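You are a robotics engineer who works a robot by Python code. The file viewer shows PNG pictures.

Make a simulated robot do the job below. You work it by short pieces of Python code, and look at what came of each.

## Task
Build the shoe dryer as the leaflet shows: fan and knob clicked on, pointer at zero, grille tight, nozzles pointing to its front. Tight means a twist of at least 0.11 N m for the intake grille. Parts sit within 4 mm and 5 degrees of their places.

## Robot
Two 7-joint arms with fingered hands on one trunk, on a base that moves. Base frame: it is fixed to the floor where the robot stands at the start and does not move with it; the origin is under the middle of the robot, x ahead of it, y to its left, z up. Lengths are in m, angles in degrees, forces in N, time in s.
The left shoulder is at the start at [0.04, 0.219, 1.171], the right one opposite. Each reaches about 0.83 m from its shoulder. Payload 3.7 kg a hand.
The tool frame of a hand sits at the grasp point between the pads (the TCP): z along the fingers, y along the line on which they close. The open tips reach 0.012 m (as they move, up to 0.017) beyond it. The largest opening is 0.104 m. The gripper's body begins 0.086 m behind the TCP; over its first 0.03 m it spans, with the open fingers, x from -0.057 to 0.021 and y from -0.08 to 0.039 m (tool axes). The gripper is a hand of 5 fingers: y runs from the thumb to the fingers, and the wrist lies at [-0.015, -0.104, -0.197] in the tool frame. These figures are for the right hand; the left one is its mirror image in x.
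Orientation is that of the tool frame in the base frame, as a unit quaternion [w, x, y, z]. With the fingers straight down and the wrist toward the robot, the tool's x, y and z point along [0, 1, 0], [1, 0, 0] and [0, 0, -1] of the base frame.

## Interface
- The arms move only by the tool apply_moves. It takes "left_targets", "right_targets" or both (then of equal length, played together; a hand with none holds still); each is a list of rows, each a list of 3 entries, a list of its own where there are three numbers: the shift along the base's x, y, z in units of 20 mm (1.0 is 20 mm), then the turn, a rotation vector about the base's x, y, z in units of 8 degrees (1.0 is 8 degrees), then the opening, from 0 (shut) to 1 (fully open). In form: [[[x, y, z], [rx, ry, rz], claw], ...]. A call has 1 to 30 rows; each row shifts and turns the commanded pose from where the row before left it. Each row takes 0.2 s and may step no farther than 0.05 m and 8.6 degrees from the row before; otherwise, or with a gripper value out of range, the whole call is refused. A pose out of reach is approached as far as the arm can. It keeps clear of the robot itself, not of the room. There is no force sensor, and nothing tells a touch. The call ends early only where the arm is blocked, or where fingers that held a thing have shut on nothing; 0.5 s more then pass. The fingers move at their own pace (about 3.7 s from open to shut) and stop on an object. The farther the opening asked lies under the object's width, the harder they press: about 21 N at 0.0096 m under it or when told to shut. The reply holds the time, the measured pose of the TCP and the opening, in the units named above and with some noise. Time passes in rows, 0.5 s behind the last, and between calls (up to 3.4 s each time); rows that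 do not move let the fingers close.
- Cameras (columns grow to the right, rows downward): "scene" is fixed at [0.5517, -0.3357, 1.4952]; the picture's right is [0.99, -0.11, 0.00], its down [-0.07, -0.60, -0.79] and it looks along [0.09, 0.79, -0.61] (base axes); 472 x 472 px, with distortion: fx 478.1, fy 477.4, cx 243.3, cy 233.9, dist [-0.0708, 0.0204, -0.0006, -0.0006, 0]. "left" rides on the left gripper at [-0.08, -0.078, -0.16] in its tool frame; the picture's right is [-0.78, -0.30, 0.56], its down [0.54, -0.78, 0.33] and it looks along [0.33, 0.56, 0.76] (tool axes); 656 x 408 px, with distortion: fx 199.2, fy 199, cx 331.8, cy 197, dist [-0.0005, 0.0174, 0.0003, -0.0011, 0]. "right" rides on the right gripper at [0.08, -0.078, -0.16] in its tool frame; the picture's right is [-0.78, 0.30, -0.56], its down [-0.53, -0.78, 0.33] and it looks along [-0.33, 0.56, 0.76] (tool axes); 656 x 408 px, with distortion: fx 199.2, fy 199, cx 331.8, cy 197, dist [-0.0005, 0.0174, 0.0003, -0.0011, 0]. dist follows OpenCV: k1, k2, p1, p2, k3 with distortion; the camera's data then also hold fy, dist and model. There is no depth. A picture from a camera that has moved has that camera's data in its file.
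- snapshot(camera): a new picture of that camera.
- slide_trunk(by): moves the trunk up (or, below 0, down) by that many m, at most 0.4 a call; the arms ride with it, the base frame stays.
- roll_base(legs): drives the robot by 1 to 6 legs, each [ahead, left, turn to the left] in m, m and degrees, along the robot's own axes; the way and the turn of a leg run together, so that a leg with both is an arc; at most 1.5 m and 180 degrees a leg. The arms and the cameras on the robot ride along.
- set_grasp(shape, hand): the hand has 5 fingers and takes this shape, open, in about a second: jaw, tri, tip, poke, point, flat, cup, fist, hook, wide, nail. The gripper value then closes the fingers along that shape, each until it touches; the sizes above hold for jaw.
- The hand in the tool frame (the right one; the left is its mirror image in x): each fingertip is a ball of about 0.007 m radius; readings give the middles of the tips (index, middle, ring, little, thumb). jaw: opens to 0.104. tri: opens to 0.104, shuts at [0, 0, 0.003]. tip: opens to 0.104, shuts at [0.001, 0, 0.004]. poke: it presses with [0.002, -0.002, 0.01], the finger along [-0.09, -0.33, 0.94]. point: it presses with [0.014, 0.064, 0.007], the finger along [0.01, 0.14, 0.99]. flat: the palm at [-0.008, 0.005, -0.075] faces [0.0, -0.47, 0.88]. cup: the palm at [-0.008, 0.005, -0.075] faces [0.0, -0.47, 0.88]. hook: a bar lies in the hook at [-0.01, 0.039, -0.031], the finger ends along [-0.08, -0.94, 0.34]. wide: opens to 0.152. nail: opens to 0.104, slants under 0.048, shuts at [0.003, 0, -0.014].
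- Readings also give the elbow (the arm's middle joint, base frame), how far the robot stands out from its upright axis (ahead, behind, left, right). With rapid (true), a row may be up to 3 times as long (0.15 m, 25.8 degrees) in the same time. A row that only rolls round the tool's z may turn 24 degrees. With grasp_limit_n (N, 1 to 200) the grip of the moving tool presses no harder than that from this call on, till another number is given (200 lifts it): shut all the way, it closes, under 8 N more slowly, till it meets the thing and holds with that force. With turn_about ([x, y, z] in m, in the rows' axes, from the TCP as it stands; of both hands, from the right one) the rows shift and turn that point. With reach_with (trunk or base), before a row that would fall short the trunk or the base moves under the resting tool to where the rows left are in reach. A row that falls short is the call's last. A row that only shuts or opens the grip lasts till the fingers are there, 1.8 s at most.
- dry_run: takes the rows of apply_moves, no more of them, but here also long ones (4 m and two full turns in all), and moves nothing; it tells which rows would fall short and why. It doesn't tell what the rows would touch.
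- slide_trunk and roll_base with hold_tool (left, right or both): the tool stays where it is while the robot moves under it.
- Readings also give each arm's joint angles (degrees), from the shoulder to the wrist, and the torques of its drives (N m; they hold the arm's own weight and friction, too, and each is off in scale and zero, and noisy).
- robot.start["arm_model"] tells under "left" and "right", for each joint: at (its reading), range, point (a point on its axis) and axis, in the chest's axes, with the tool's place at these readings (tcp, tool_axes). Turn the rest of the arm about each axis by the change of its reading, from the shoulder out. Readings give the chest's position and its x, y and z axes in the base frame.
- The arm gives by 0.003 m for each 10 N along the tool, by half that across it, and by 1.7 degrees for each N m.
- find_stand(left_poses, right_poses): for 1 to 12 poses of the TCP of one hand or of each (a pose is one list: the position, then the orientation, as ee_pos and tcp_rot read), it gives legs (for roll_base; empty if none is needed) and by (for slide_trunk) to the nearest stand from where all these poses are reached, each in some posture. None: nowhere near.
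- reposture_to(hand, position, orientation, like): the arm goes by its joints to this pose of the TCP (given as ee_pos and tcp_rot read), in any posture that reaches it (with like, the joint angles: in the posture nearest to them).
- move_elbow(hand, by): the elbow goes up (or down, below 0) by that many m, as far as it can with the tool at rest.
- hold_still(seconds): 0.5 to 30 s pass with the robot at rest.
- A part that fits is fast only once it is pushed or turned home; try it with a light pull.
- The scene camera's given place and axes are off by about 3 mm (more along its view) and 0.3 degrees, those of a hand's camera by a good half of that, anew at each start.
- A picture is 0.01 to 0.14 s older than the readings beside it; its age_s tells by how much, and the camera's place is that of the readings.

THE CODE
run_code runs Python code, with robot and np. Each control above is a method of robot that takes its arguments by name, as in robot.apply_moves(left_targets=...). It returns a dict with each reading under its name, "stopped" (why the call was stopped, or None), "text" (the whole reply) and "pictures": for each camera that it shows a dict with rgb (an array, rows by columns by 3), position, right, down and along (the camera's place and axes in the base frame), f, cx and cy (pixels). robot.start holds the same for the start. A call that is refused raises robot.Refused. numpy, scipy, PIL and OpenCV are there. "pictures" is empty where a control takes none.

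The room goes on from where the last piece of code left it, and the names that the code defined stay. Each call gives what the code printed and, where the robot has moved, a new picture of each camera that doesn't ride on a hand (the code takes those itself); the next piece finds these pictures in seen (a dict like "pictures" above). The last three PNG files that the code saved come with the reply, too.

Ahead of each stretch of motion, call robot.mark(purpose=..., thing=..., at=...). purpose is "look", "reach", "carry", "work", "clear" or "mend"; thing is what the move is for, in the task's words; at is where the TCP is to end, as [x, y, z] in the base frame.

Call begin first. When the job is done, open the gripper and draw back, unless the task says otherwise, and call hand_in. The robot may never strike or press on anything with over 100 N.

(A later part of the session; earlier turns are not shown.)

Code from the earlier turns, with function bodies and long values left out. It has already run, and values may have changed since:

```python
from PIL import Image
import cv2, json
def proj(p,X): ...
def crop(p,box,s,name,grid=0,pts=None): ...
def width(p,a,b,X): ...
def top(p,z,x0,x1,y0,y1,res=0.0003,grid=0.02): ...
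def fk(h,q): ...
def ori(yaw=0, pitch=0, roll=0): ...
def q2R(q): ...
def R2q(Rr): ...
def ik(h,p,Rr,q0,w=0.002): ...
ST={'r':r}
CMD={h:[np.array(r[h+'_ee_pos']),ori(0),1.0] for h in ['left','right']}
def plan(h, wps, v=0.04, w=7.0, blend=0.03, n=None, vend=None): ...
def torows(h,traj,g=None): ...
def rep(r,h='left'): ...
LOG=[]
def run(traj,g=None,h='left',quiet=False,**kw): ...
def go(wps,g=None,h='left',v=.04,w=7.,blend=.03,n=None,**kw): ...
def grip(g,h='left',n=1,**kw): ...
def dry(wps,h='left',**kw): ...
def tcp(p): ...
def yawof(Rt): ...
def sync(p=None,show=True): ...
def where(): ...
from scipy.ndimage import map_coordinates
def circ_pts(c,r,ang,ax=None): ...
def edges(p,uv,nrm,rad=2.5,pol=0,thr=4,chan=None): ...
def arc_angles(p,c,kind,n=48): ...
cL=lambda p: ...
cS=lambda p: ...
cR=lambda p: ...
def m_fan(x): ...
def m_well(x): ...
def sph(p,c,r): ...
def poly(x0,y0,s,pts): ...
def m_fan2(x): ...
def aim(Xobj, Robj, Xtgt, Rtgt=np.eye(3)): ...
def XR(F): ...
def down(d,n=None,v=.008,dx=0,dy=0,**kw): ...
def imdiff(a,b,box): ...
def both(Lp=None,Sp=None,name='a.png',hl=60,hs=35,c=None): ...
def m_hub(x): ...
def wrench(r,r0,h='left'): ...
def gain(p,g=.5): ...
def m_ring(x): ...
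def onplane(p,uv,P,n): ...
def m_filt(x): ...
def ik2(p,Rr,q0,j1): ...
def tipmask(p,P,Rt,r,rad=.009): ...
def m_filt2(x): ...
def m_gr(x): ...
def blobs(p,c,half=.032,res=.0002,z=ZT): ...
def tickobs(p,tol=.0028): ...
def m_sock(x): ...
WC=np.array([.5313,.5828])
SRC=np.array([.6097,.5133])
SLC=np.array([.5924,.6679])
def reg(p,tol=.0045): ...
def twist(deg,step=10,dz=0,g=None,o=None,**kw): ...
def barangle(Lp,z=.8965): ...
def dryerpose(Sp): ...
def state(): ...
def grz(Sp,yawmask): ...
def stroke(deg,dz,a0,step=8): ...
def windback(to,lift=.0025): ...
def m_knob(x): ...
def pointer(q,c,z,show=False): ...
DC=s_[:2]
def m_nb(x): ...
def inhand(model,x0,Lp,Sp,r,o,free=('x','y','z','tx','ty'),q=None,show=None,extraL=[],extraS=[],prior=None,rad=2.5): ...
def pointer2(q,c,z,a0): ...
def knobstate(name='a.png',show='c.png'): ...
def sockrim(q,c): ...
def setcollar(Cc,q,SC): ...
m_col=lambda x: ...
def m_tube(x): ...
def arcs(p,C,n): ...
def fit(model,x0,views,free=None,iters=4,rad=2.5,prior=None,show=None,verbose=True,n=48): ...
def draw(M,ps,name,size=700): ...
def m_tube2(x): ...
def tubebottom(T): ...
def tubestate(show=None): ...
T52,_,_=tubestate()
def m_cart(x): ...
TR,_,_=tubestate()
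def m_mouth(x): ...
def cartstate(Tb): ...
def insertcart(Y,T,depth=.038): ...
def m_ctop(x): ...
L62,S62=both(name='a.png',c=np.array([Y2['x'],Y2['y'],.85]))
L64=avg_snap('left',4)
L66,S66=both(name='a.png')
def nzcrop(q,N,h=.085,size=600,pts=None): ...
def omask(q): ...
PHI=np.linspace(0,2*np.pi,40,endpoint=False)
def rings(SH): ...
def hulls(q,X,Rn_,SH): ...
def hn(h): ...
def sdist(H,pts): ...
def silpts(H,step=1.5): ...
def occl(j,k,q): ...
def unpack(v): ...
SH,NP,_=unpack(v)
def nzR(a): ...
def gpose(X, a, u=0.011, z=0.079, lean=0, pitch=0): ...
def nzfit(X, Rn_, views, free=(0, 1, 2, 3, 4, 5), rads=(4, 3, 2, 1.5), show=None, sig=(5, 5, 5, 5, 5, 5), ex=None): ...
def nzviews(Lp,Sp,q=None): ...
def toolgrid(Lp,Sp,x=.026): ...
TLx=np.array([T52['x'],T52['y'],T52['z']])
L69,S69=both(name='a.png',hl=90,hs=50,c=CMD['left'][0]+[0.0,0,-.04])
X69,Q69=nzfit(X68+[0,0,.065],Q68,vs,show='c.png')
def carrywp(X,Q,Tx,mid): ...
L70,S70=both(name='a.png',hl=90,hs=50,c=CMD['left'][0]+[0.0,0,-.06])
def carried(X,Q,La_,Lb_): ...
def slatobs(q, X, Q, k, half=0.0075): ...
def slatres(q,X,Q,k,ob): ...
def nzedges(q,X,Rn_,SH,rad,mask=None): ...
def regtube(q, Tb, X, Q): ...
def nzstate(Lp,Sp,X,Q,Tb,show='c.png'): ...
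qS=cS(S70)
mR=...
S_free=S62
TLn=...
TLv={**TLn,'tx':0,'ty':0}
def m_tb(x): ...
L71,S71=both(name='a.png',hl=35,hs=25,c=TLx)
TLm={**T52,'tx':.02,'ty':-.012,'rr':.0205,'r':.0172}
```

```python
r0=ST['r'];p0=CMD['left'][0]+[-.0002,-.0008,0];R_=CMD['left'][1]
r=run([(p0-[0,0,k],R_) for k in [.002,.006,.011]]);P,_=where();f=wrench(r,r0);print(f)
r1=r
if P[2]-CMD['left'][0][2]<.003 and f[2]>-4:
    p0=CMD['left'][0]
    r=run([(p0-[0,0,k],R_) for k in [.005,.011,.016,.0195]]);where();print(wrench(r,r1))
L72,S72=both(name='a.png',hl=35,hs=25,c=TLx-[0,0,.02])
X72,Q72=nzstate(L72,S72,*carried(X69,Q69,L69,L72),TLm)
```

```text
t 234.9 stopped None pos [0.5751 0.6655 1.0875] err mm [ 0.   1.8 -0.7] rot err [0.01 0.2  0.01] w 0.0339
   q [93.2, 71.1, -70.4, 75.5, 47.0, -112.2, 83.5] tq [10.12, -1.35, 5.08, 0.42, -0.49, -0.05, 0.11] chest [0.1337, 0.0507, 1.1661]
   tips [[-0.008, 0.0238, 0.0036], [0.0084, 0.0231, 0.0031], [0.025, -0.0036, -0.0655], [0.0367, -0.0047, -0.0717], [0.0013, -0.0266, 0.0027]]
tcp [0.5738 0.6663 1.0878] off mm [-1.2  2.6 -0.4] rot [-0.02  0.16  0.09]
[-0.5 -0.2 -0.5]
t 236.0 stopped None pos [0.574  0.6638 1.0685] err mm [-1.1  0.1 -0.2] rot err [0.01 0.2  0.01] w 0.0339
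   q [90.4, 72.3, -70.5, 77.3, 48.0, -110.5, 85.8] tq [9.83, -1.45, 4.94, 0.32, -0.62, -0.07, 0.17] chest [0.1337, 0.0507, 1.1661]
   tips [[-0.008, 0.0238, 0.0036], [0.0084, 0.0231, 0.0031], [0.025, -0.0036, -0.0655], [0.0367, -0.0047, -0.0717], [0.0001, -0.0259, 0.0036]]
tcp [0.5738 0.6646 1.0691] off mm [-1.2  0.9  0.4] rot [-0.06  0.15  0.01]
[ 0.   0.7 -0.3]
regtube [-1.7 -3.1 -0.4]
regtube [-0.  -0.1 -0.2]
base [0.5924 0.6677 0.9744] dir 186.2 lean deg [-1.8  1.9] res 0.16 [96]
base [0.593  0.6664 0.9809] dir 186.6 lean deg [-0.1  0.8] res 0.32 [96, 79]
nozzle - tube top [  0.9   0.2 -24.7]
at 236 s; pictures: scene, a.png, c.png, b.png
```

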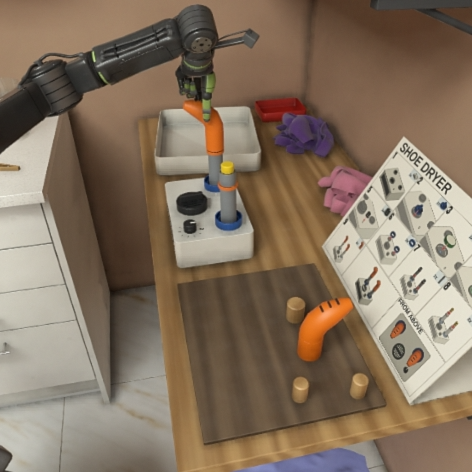

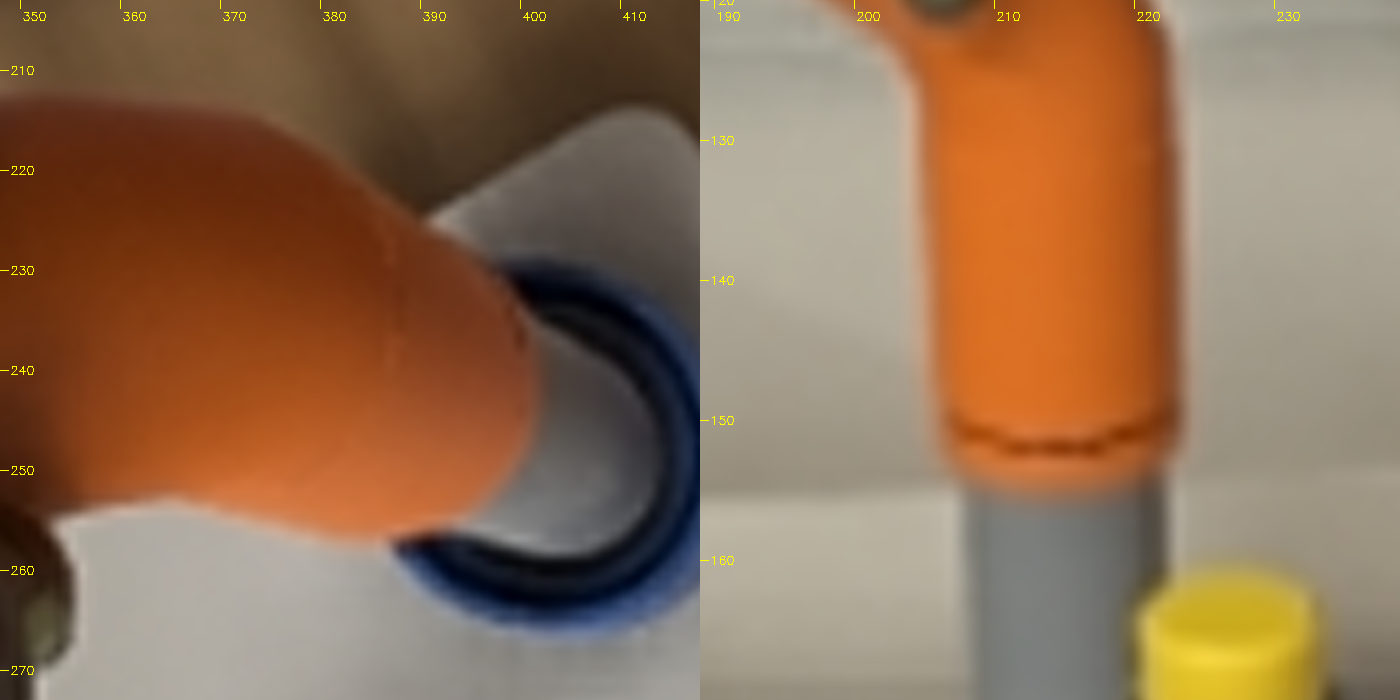

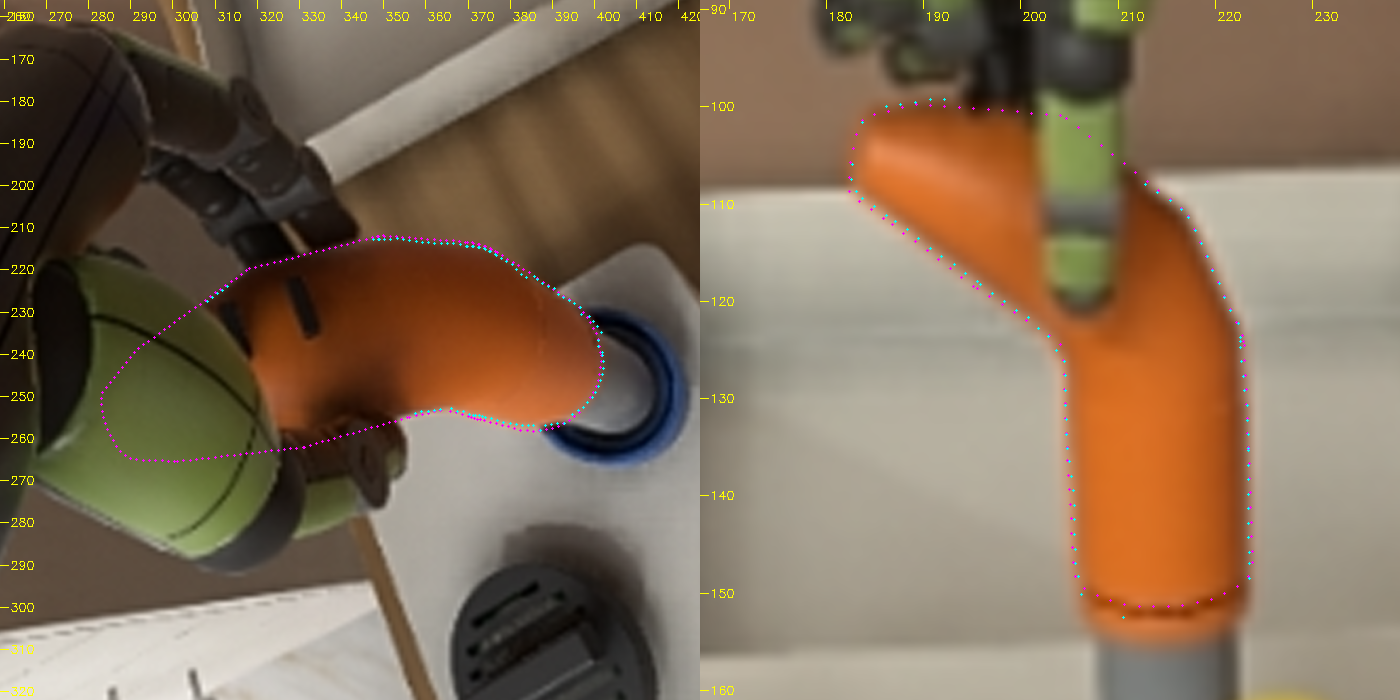

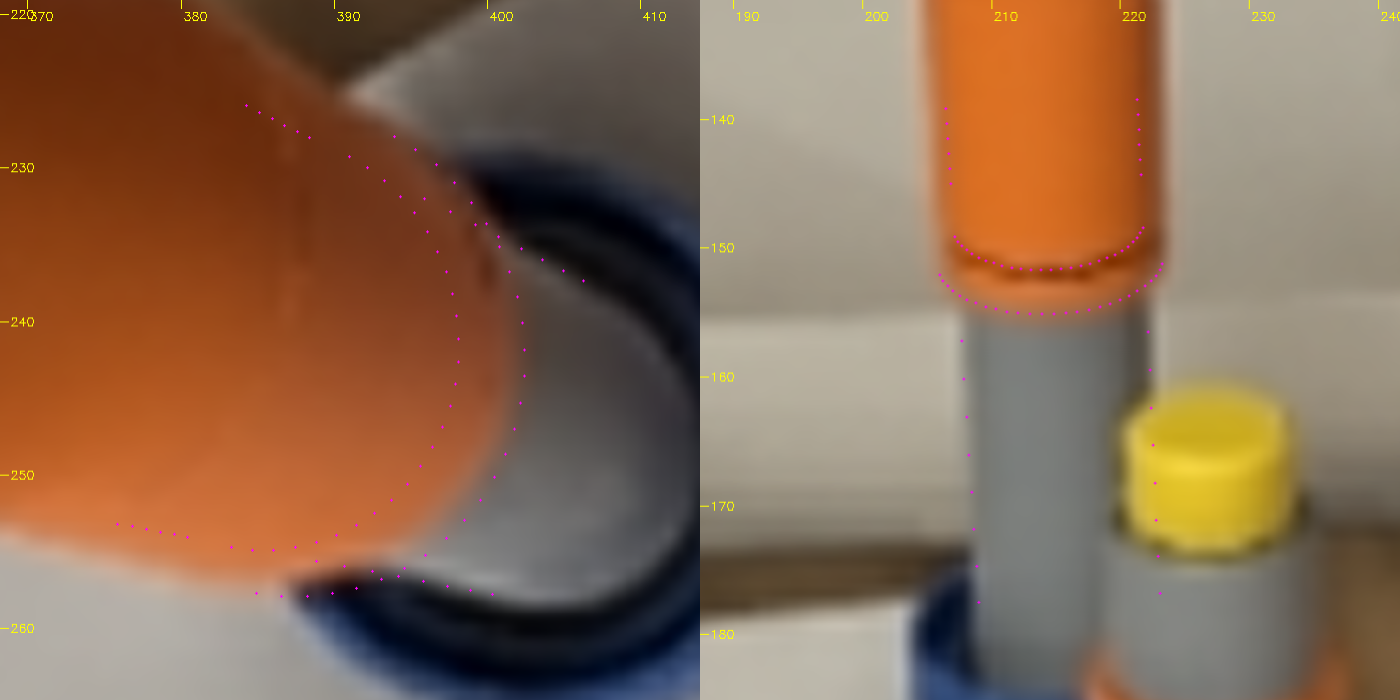

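```python
p0=CMD['left'][0].copy();R_=CMD['left'][1];r0=ST['r'];zfree=p0[2]
robot.mark(purpose='work',thing='first nozzle',at=[float(x) for x in p0-[0,0,.002]])
r=run([(p0-[0,0,k],R_) for k in [.003,.006,.008,.009]]);where();print(wrench(r,r0))
L73,S73=both(name='a.png',hl=70,hs=40,c=TLx+[-.01,0,.02])
X73,Q73=nzstate(L73,S73,*carried(X69,Q69,L69,L73),TLm)
Image.fromarray(np.hstack([crop(x,(195,135,235,165),16,None,5) for x in (S72,S73)])).save('b.png')
```

```text
t 237.0 stopped None pos [0.5734 0.6627 1.0655] err mm [-1.7 -1.   5.8] rot err [ 0.14 -0.25  0.13] w 0.0342
   q [89.5, 72.7, -70.3, 77.9, 48.1, -109.8, 86.7] tq [4.62, -0.78, 2.96, -0.37, 0.66, -0.37, 0.03] chest [0.132, 0.0487, 1.165]
   tips [[-0.008, 0.0238, 0.0036], [0.0084, 0.0231, 0.0031], [0.025, -0.0036, -0.0655], [0.0367, -0.0047, -0.0717], [0.0006, -0.0266, 0.0028]]
tcp [0.5727 0.6635 1.0658] off mm [-2.4 -0.2  6.1] rot [ 0.28 -0.21  0.15]
[ -0.4  -0.7 -11.4]
regtube [-2.4 -2.9 -0.2]
regtube [-0.6 -0.  -0.1]
base [0.5922 0.6678 0.9728] dir 186.1 lean deg [-1.7  0.6] res 0.19 [94]
base [0.5929 0.6666 0.9785] dir 186.5 lean deg [-0.3 -0.3] res 0.27 [94, 79]
nozzle - tube top [  0.8   0.5 -27.1]
at 237 s; pictures: scene, a.png, c.png, b.png
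```

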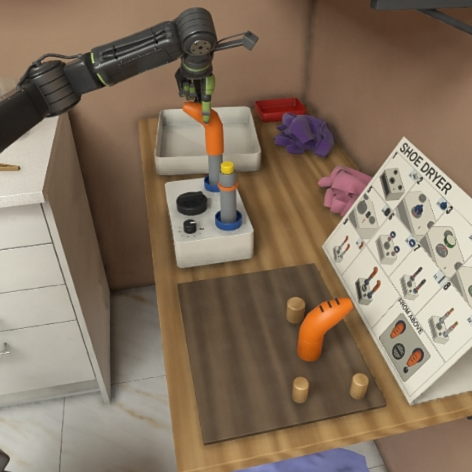

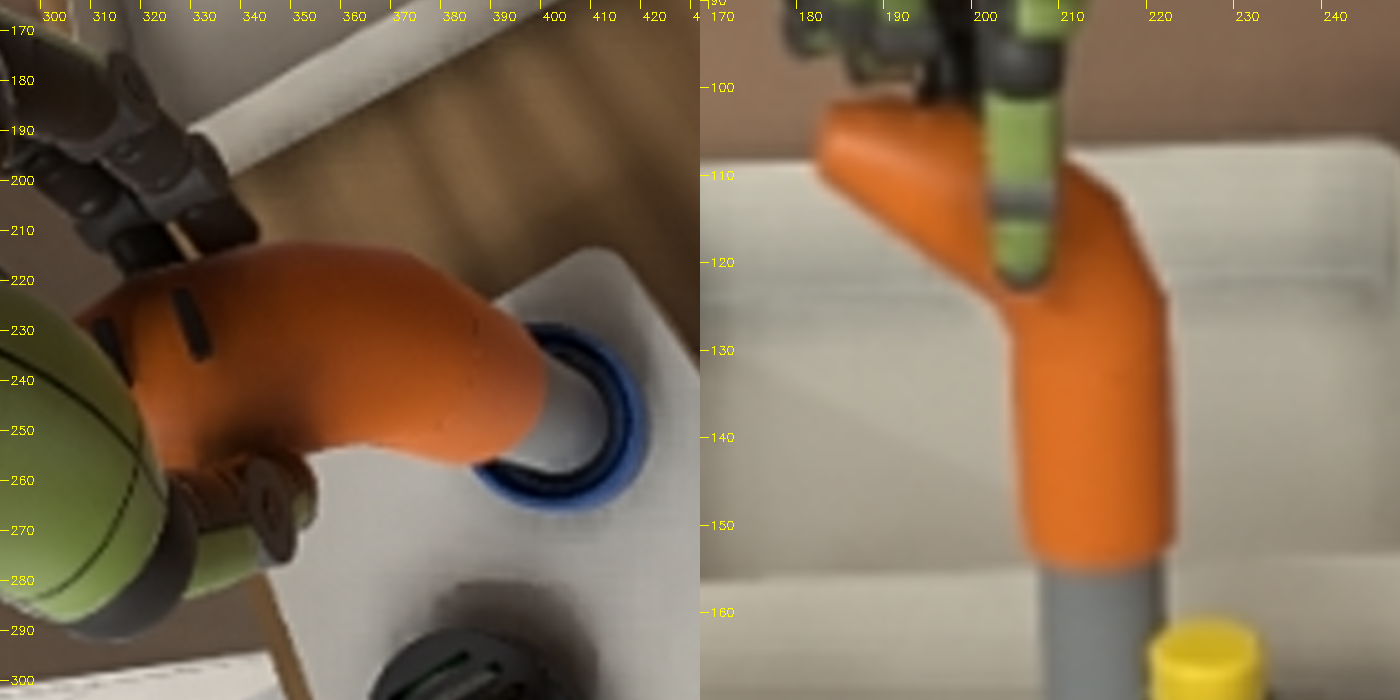

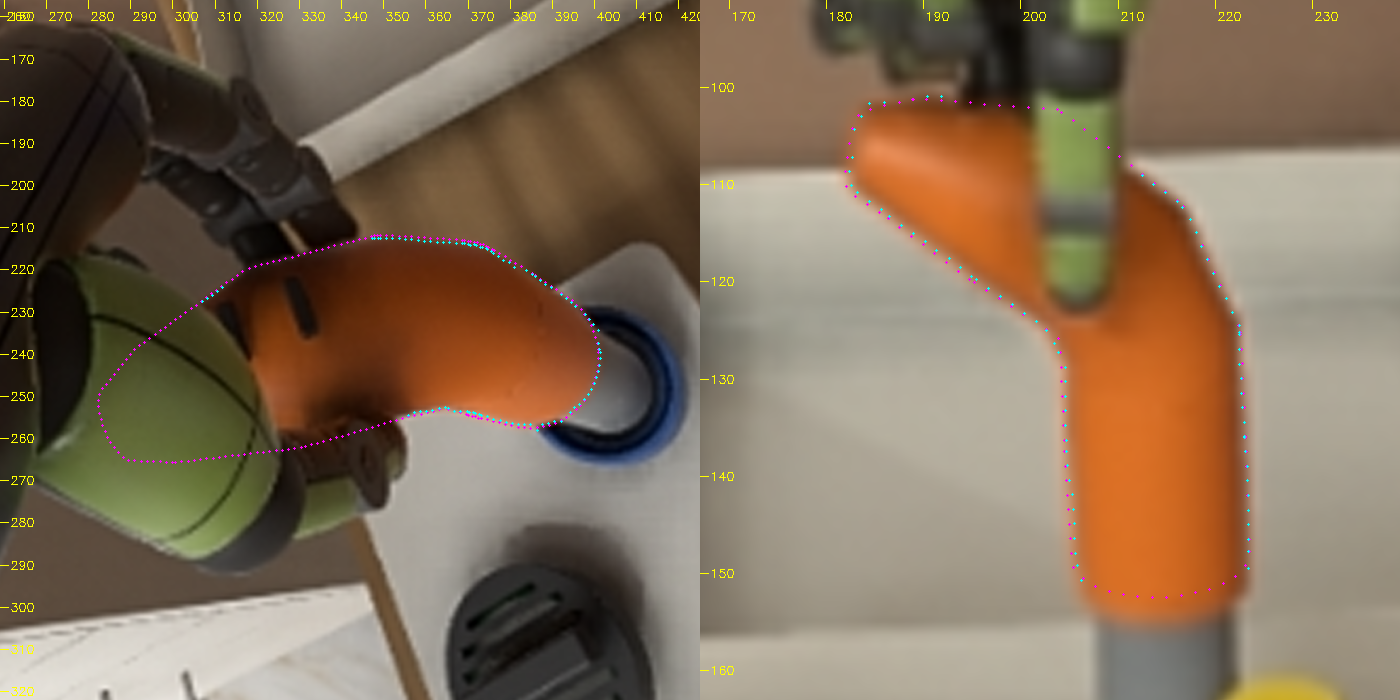

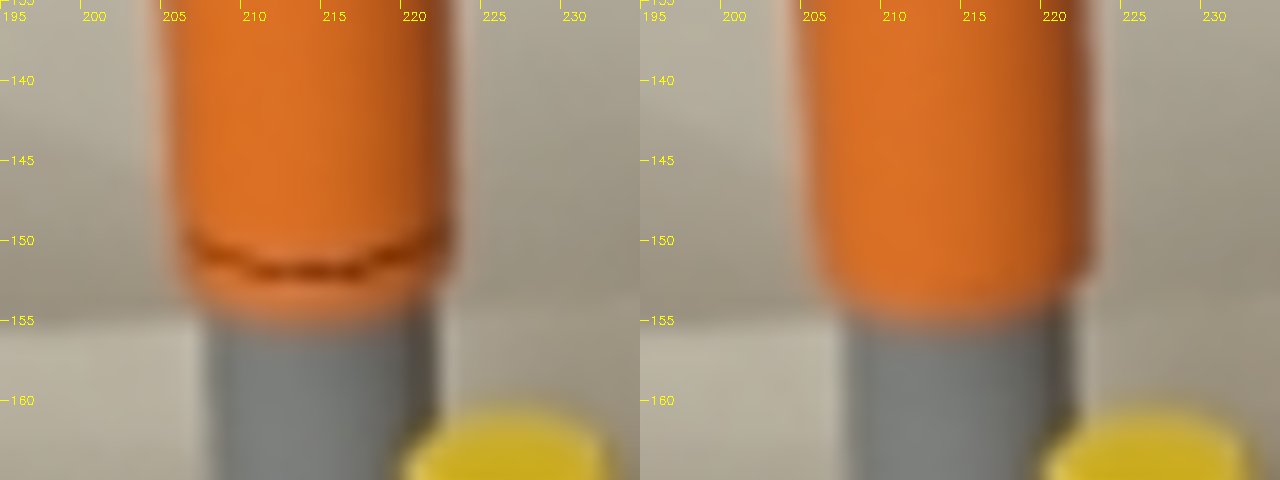

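```python
r=run([(p0-[0,0,k],R_) for k in [.005,.002,0]]);where();print(wrench(r,r0))
L74,S74=both(name='a.png',hl=70,hs=40,c=TLx+[-.01,0,.02])
X74,Q74=nzstate(L74,S74,*carried(X69,Q69,L69,L74),TLm,show=None)
Image.fromarray(np.hstack([crop(x,(195,90,235,195),10,None,5) for x in (S72,S73,S74)])).save('b.png')
```

```text
t 237.8 stopped None pos [0.5749 0.6635 1.065 ] err mm [-0.2 -0.2 -3.7] rot err [ 0.01  0.2  -0.1 ] w 0.0327
   q [90.0, 72.3, -70.1, 77.3, 47.9, -110.4, 85.8] tq [9.85, -2.38, 5.62, 0.0, -0.61, -0.16, 0.1] chest [0.1345, 0.0505, 1.167]
   tips [[-0.008, 0.0238, 0.0036], [0.0088, 0.0235, 0.0041], [0.025, -0.0036, -0.0655], [0.0367, -0.0047, -0.0717], [0.0006, -0.0266, 0.0028]]
tcp [0.5743 0.6651 1.068 ] off mm [-0.8  1.4 -0.7] rot [-0.02  0.13  0.02]
[-0.3 -0.8  1.1]
regtube [-1.5 -2.3 -0.2]
regtube [ 0.1 -0.  -0.1]
base [0.5934 0.6668 0.9746] dir 185.9 lean deg [-2.1  1.7] res 0.21 [96]
base [0.5938 0.666  0.9789] dir 185.9 lean deg [-0.9  1. ] res 0.30 [98, 81]
nozzle - tube top [  1.6  -0.2 -26.7]
at 238 s; pictures: scene, a.png, b.png
```

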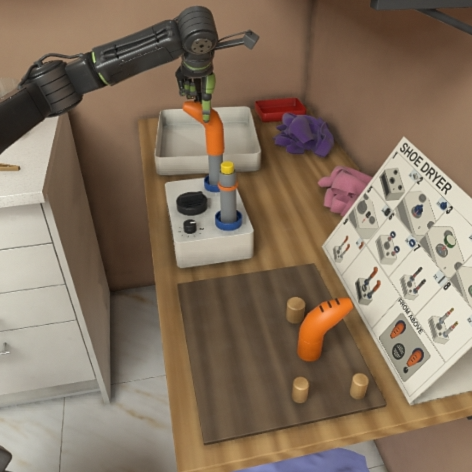

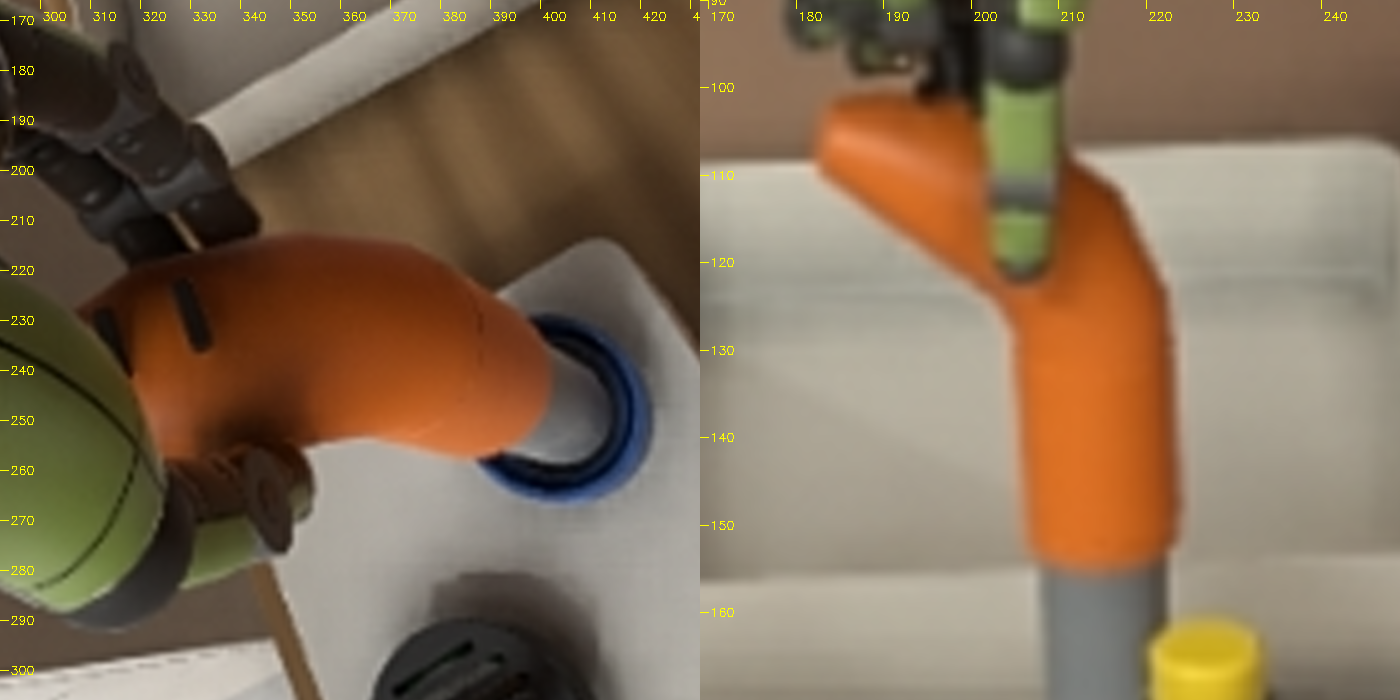

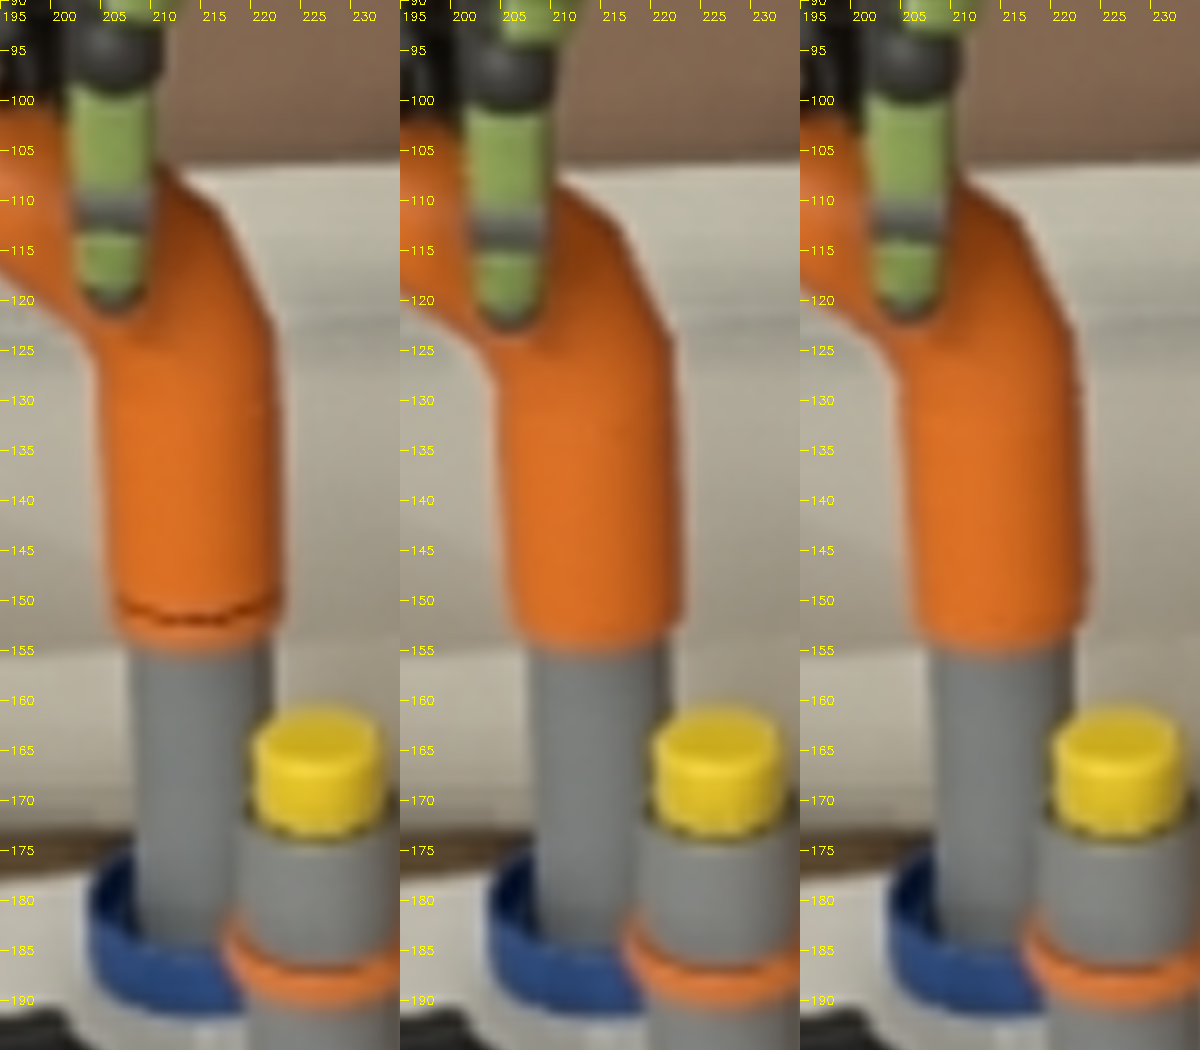

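```python
r=run([(p0+[0,0,k],R_) for k in [.0025]]);where();print(wrench(r,r0))
L75,S75=both(name='a.png',hl=70,hs=40,c=TLx+[-.01,0,.02])
X75,Q75=nzstate(L75,S75,*carried(X69,Q69,L69,L75),TLm,show=None)
Image.fromarray(np.hstack([crop(x,(195,90,235,195),10,None,5) for x in (S72,S74,S75)])).save('b.png')
```

```text
t 238.3 stopped None pos [0.5755 0.6636 1.0703] err mm [ 0.4 -0.1 -0.9] rot err [ 0.01  0.09 -0.1 ] w 0.0327
   q [90.3, 72.1, -70.0, 77.1, 47.8, -110.6, 85.6] tq [10.1, -2.01, 5.07, -0.22, -0.49, -0.16, 0.11] chest [0.1345, 0.0504, 1.1671]
   tips [[-0.008, 0.0238, 0.0036], [0.0088, 0.0235, 0.0041], [0.025, -0.0036, -0.0655], [0.0367, -0.0047, -0.0717], [0.0006, -0.0266, 0.0028]]
tcp [0.5735 0.6656 1.0691] off mm [-1.5  1.9 -2.1] rot [-0.03  0.17 -0.02]
[-0.3 -0.8  0.2]
regtube [-2.4 -2.1  0.1]
regtube [ 0.4 -0.2 -0.4]
base [0.5938 0.6669 0.9754] dir 185.5 lean deg [-2.2  1.8] res 0.21 [97]
base [0.5941 0.6657 0.9808] dir 185.9 lean deg [-0.7  1. ] res 0.32 [97, 82]
nozzle - tube top [  2.   -0.5 -24.8]
at 238 s; pictures: scene, a.png, b.png
```

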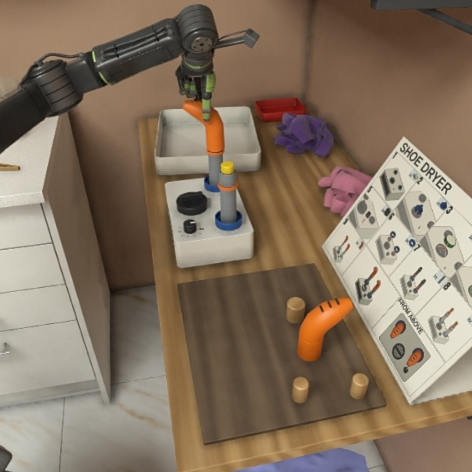

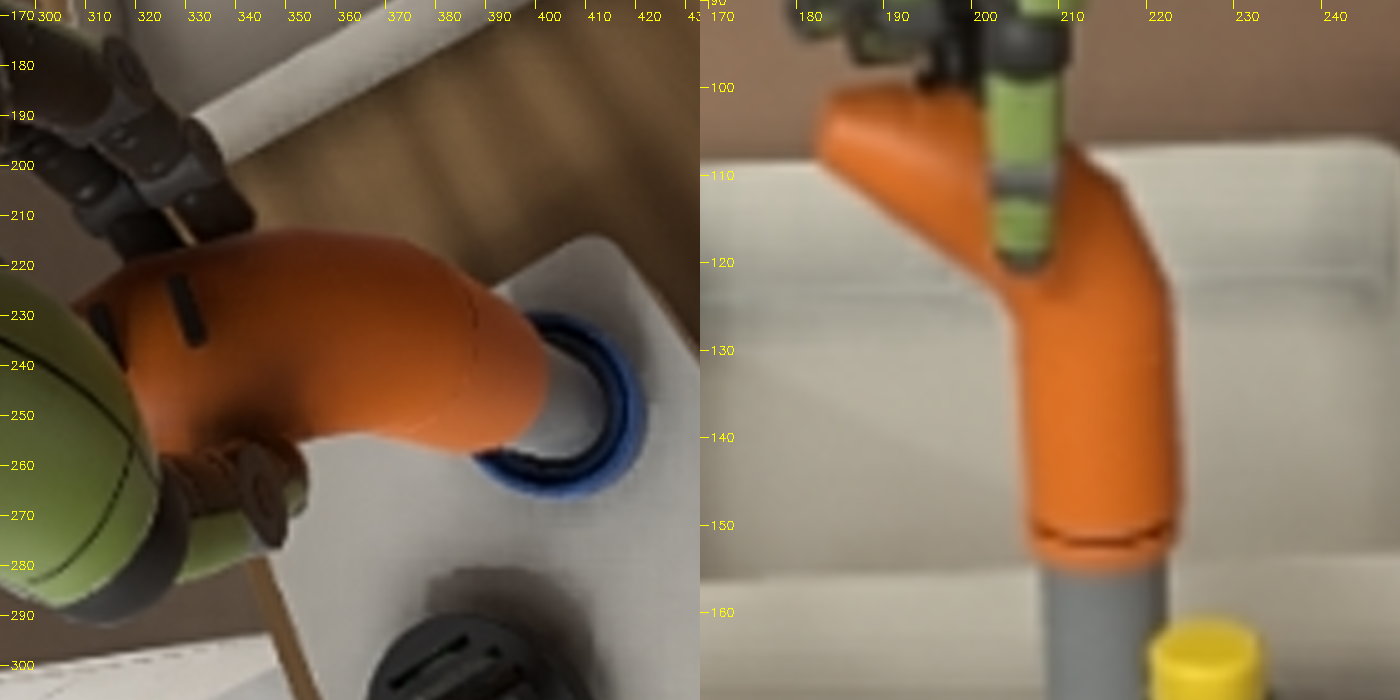

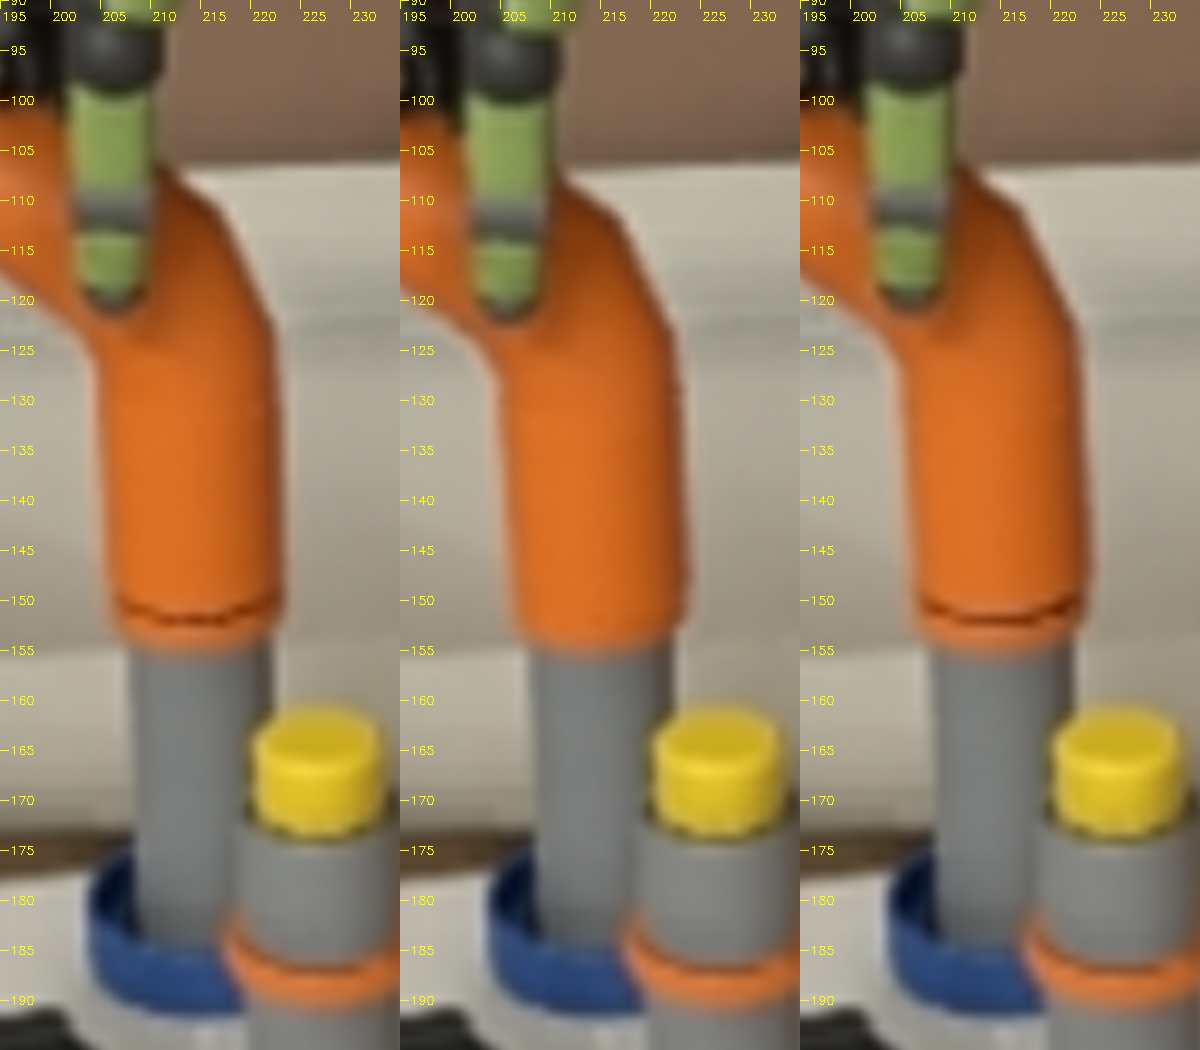

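```python
ref=None;last=None
for i,(c,r_) in enumerate(LOG):
    p=c[0]
    for nm,xy in [('knob',DC[:2]),('SL',SLC[:2]),('SR',SRC[:2]),('well',WC[:2])]:
        if np.linalg.norm(p[:2]-np.array(xy))<.01 and 'left_joint torques' in r_ and (nm!='well' or i<22):
            if last!=(nm,i-1): ref=r_
            last=(nm,i);print(i,nm,round(p[2],4),round(c[2],2),wrench(r_,ref),round(r_['left_ee_pos'][2],4) if 'left_ee_pos' in r_ else '')
```

```text
2 well 0.9225 0.0 [0. 0. 0.] 0.9216
3 well 0.9084 0.0 [-1.5 -0.1  0.7] 0.9075
4 well 0.8984 0.0 [-0.5 -0.5  0.5] 0.8949
5 well 0.8814 0.0 [-0.5 -0.9  0. ] 0.8793
6 well 0.8814 0.14 [-0.9 -0.2  0.8] 0.8798
7 well 0.884 0.0 [-1.7  0.2 -0.8] 0.8833
8 well 0.876 0.0 [  0.7  -1.1 -12.2] 0.8802
9 well 0.872 0.0 [ 12.8  -0.4 -19.8] 0.877
10 well 0.887 0.16 [-2.2 -0.1  2.5] 0.8852
11 well 0.8746 0.1 [  2.5   1.  -15.6] 0.8783
12 well 0.8746 0.0 [ -1.3   1.8 -14.2] 0.8795
13 well 0.8691 0.0 [  3.2   1.4 -26. ] 0.8793
14 well 0.9049 1.0 [-0.  -0.9 -0.3] 0.9019
15 well 0.8853 1.0 [-0.7 -0.5  0.9] 0.883
16 well 0.8693 1.0 [  2.   -1.5 -21.5] 0.8805
17 well 0.8633 1.0 [ -1.   -3.4 -30.2] 0.8807
60 knob 0.9055 0.0 [0. 0. 0.] 0.9065
61 knob 0.895 0.0 [-0.1  0.2  0.8] 0.8966
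62 knob 0.889 0.0 [ 1.1  1.1 -1.7] 0.8905
63 knob 0.889 0.0 [ 0.6  1.1 -1.1] 0.8904
64 knob 0.884 0.0 [ 4.5  0.5 -9.8] 0.8869
65 knob 0.878 0.0 [  5.2  -0.6 -17.5] 0.8875
66 knob 0.8915 0.0 [0.7 1.8 5.5] 0.8893
67 knob 0.889 0.42 [ 0.8  0.1 -0.6] 0.8894
71 SL 0.904 0.0 [0. 0. 0.] 0.9048
72 SL 0.8895 0.0 [-0.1  0.4 -1.8] 0.8905
73 SL 0.8895 0.68 [ 1.2 -0.1 -1.2] 0.8885
77 SR 0.903 0.0 [0. 0. 0.] 0.9034
78 SR 0.8901 0.0 [ 0.1 -2.  -1.9] 0.8906
79 SR 0.8901 0.68 [ 0.3 -0.4 -0.4] 0.8901
83 SL 1.058 0.0 [0. 0. 0.] 1.0573
84 SL 1.034 0.0 [-1.1  0.2  1.8] 1.0338
85 SL 1.008 0.0 [-2.5  1.2  3.3] 1.0071
86 SL 0.992 0.0 [-2.4  1.4  4.4] 0.9916
87 SL 0.986 0.0 [-3.5  0.8 -2.8] 0.9893
88 SL 0.9805 0.0 [-3.1 -0.  -9.1] 0.9893
89 SL 0.99 0.47 [-3.7  1.5  4.4] 0.9895
93 SR 1.055 0.0 [0. 0. 0.] 1.0527
94 SR 1.036 0.0 [-0.5  0.1  1.3] 1.0332
95 SR 0.987 0.0 [-1.4  0.3 -4.7] 0.9891
96 SR 0.9825 0.0 [ -0.3  -0.5 -10.9] 0.9904
97 SR 0.9905 0.47 [-0.7  0.5  0.8] 0.9903
101 SL 1.064 0.0 [0. 0. 0.] 1.0639
102 SL 1.0509 0.0 [-0.8  0.3  0.9] 1.049
103 SL 1.0189 0.0 [-2.1  0.9  2.4] 1.0188
104 SL 1.0174 0.38 [-1.5  1.   1.4] 1.0164
108 SR 1.064 0.0 [0. 0. 0.] 1.061
109 SR 1.0521 0.0 [-0.4  0.3  1.6] 1.0509
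110 SR 1.0191 0.0 [-1.2  0.7  2.8] 1.0169
111 SR 1.0173 0.4 [-1.5  0.7  2.4] 1.0162
at 238 s; pictures: none, as the robot has not moved
```

```python
D=nzR(.5);R2_=D@R_;ax0=np.array([X75[0],X75[1],p0[2]]);p1=ax0+D@(p0-ax0)+[.0005,0,0]
r=run([(p1-[0,0,k],R2_) for k in [.001,.006,.011,.014]]);print(wrench(r,r0))
L76,S76=both(name='a.png',hl=70,hs=40,c=TLx+[-.01,0,.02])
r=run([(p1-[0,0,k],R2_) for k in [.008,.003,.0015]]);print(wrench(r,r0))
L77,S77=both(name='a.png',hl=70,hs=40,c=TLx+[-.01,0,.02])
X77,Q77=nzstate(L77,S77,*carried(X69,Q69,L69,L77),TLm)
Image.fromarray(np.hstack([crop(x,(195,90,235,195),10,None,5) for x in (S73,S76,S77)])).save('b.png')
```

```text
t 239.3 stopped None pos [0.5743 0.6631 1.0654] err mm [-1.3 -0.5 10.7] rot err [ 0.26 -0.35  0.09] w 0.0335
   q [89.0, 72.3, -69.9, 77.2, 47.7, -109.7, 86.9] tq [1.97, -0.82, 0.94, -0.8, 1.3, -0.41, -0.06] chest [0.1321, 0.0473, 1.1662]
   tips [[-0.0086, 0.0237, 0.0037], [0.0093, 0.0234, 0.0026], [0.025, -0.0036, -0.0655], [0.0367, -0.0047, -0.0717], [0.0006, -0.0266, 0.0028]]
[  0.   -0.3 -18.6]
t 240.3 stopped None pos [0.5748 0.6643 1.0669] err mm [-0.8  0.7 -0.3] rot err [ 0.01  0.09 -0.03] w 0.0327
   q [89.5, 72.1, -69.6, 77.0, 47.6, -110.5, 86.1] tq [8.94, -1.98, 5.68, 0.3, -0.35, -0.38, 0.08] chest [0.1325, 0.0498, 1.1664]
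   tips [[-0.0086, 0.0237, 0.0037], [0.0089, 0.0234, 0.0038], [0.025, -0.0036, -0.0655], [0.0367, -0.0047, -0.0717], [0.0006, -0.0266, 0.0028]]
[-1.2 -1.6 -0. ]
regtube [-3.9 -0.6  1. ]
regtube [-0.3  0.1  0.3]
base [0.5944 0.6667 0.9728] dir 185.9 lean deg [-1.4  1.3] res 0.22 [97]
base [0.5946 0.6661 0.9767] dir 185.9 lean deg [-0.3  0.5] res 0.34 [97, 81]
nozzle - tube top [  2.4  -0.1 -28.9]
at 240 s; pictures: scene, a.png, c.png, b.png
```

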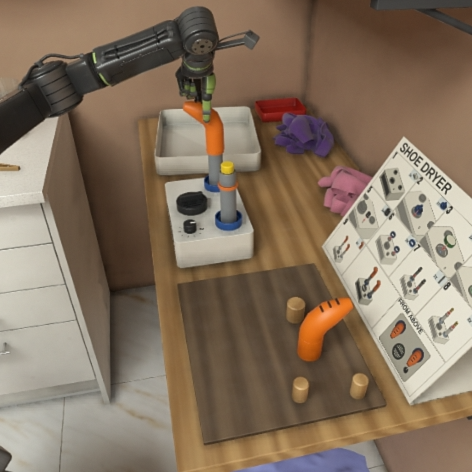

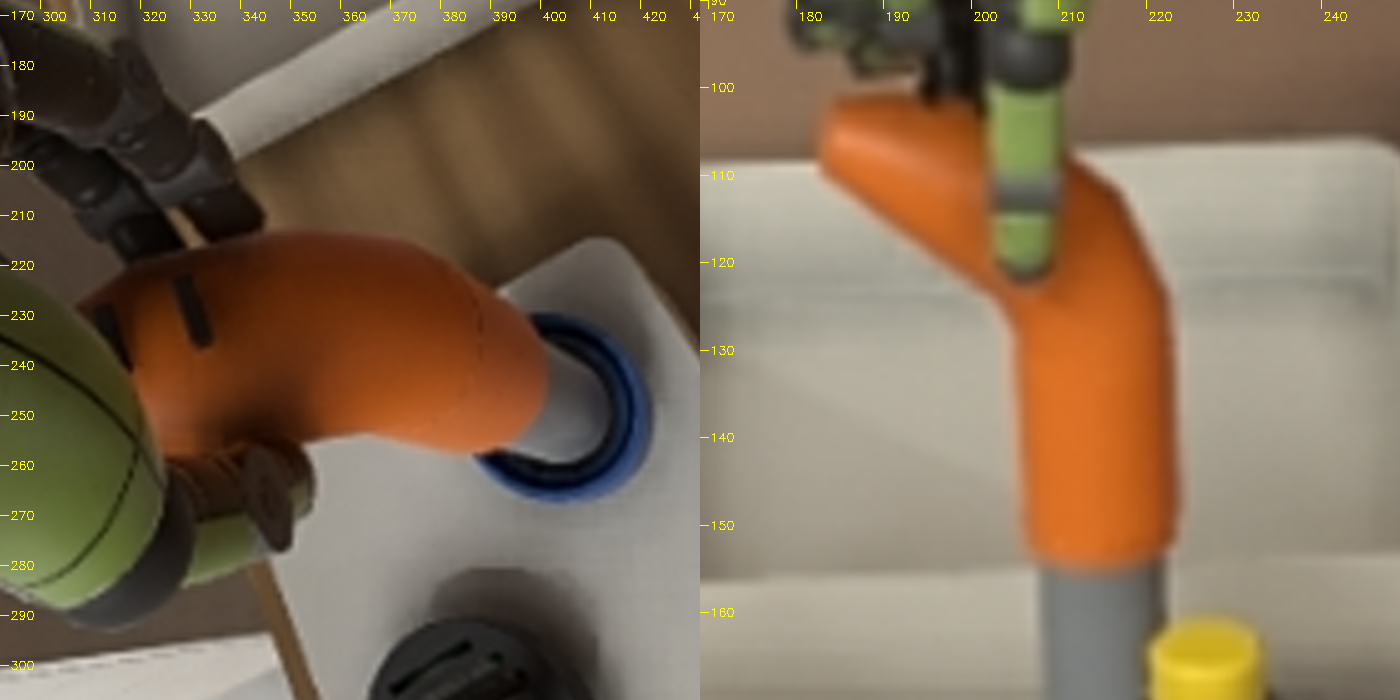

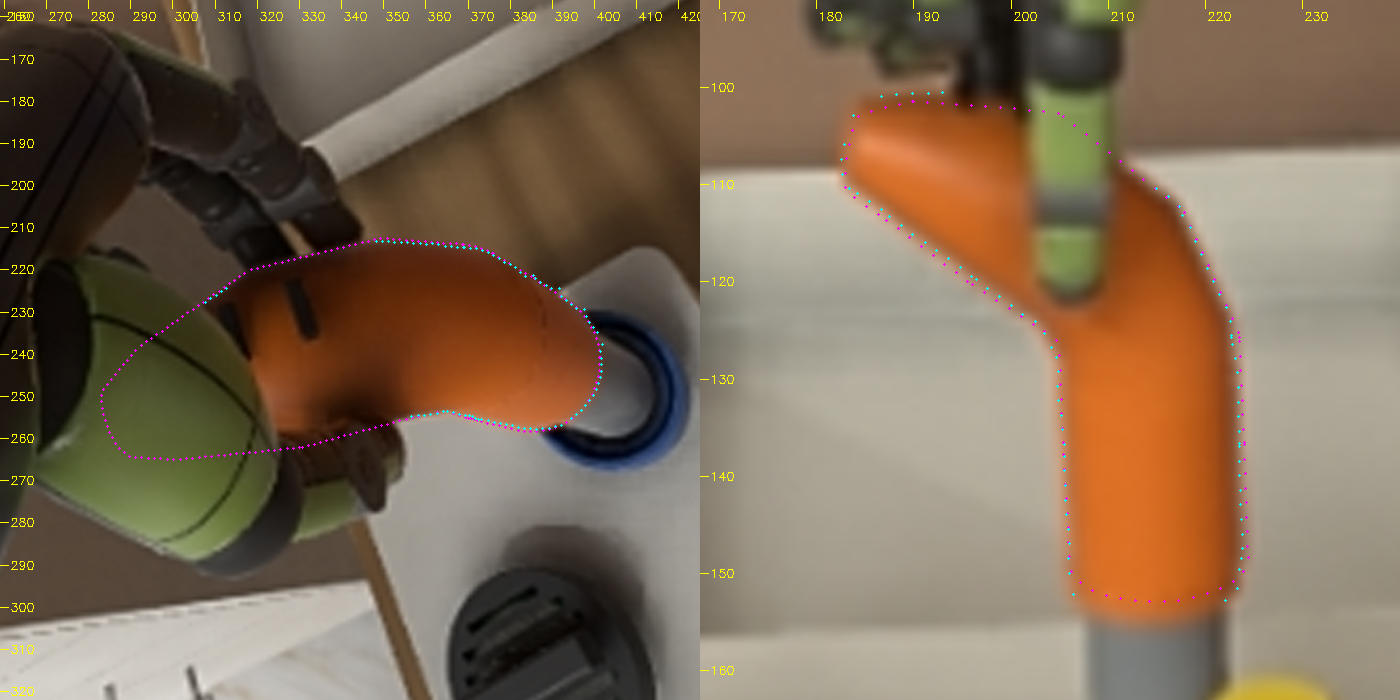

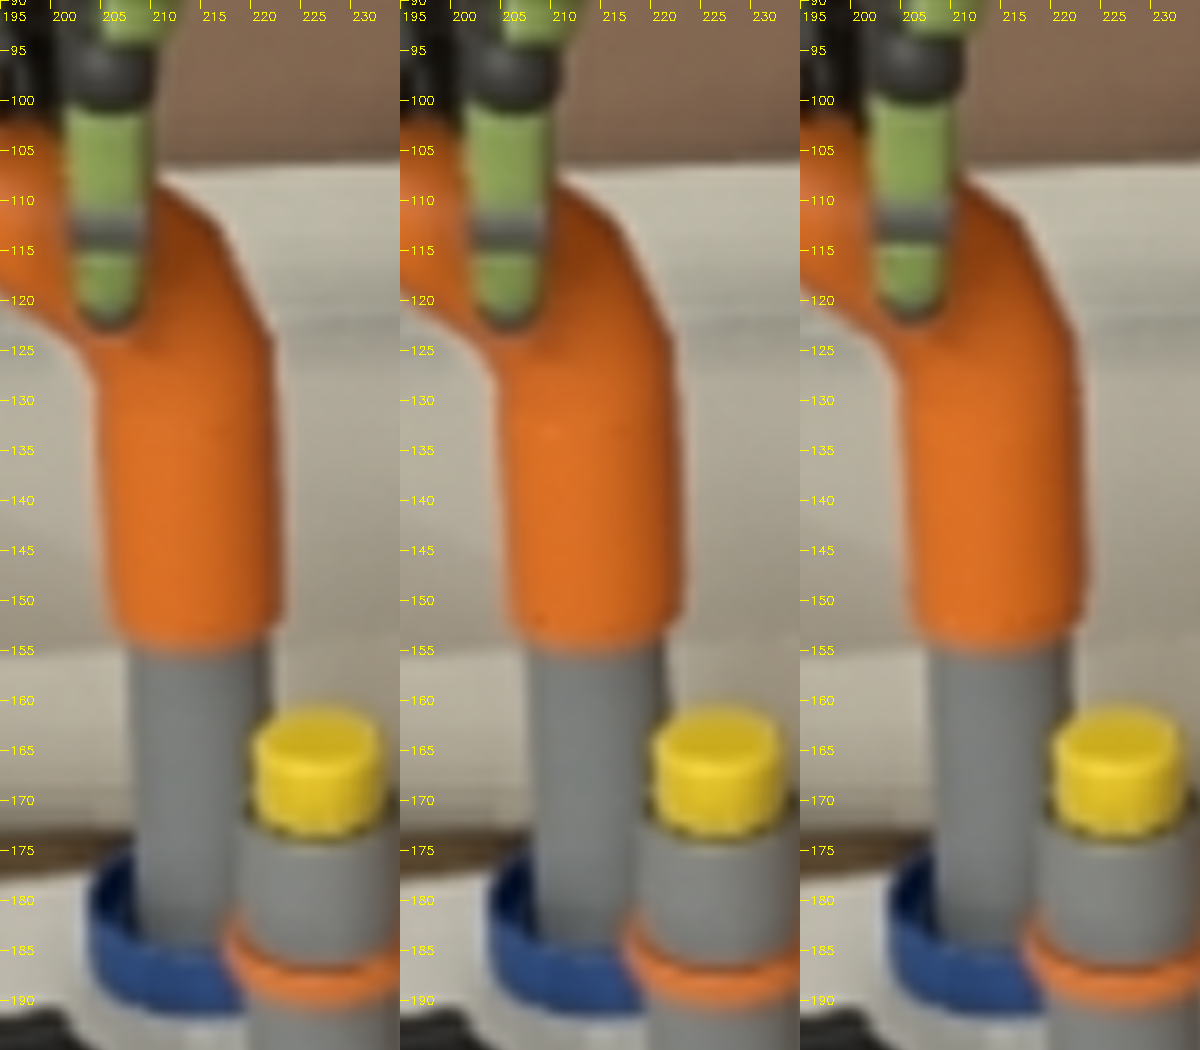

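```python
robot.mark(purpose='clear',thing='first nozzle',at=[float(x) for x in CMD['left'][0]+[0,0,.055]])
r=grip(.58)
L78,S78=both(name='a.png',hl=70,hs=40,c=TLx+[-.01,0,.02])
def nzfinal(Lp,Sp,X,Q,show='c.png',slats=(0,),mS_=[]):
    try: qL=reg(Lp)
    except Exception as e: qL=cL(Lp)
    if not np.isfinite(qL['position']).all(): qL=cL(Lp)
    vs=nzviews(Lp,Sp,qL)
    for q,m in vs: m.append(cv2.convexHull(np.vstack([proj(q,circ_pts(X+[0,0,h],.0215,PHI)) for h in(-.008,0.001)]).astype(np.float32)).reshape(-1,2))
    vs[1][1].extend(mS_)
    obs=[(k,slatobs(qL,X,Q,k)) for k in slats]
    ex=lambda X,Q:np.concatenate([np.tile(slatres(qL,X,Q,k,ob)*[1,1,.25],12) for k,ob in obs])
    nzfit(X,Q,vs[:1],free=(0,1,3,4,5),rads=(3,2,1.5),ex=ex)
    return nzfit(X,Q,vs,rads=(3,2,1.5),show=show,ex=ex)
X78,Q78=nzfinal(L78,S78,np.array([.593,.667,.9785]),nzR(186.4))
```

```text
t 241.8 stopped None pos [0.5741 0.6649 1.0645] err mm [-1.5  1.3 -2.7] rot err [-0.23  0.2  -0.03] w 0.0615
   q [89.4, 72.1, -69.6, 76.9, 47.7, -110.5, 86.1] tq [9.68, -0.53, 5.68, 0.19, -0.62, -0.15, 0.08] chest [0.1327, 0.05, 1.1665]
   tips [[-0.0097, 0.0379, 0.0043], [0.0081, 0.0378, 0.0038], [0.0248, -0.0071, -0.0568], [0.0369, -0.008, -0.0631], [-0.0001, -0.0388, 0.0026]]
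reg 5 [-2.7 -1. ]
base [0.5927 0.6658 0.9785] dir 186.2 lean deg [-0.3 -0.2] res 0.23 [83]
base [0.593  0.6656 0.9784] dir 185.9 lean deg [-0.5 -0.1] res 0.19 [83, 71]
at 242 s; pictures: scene, a.png, c.png
```

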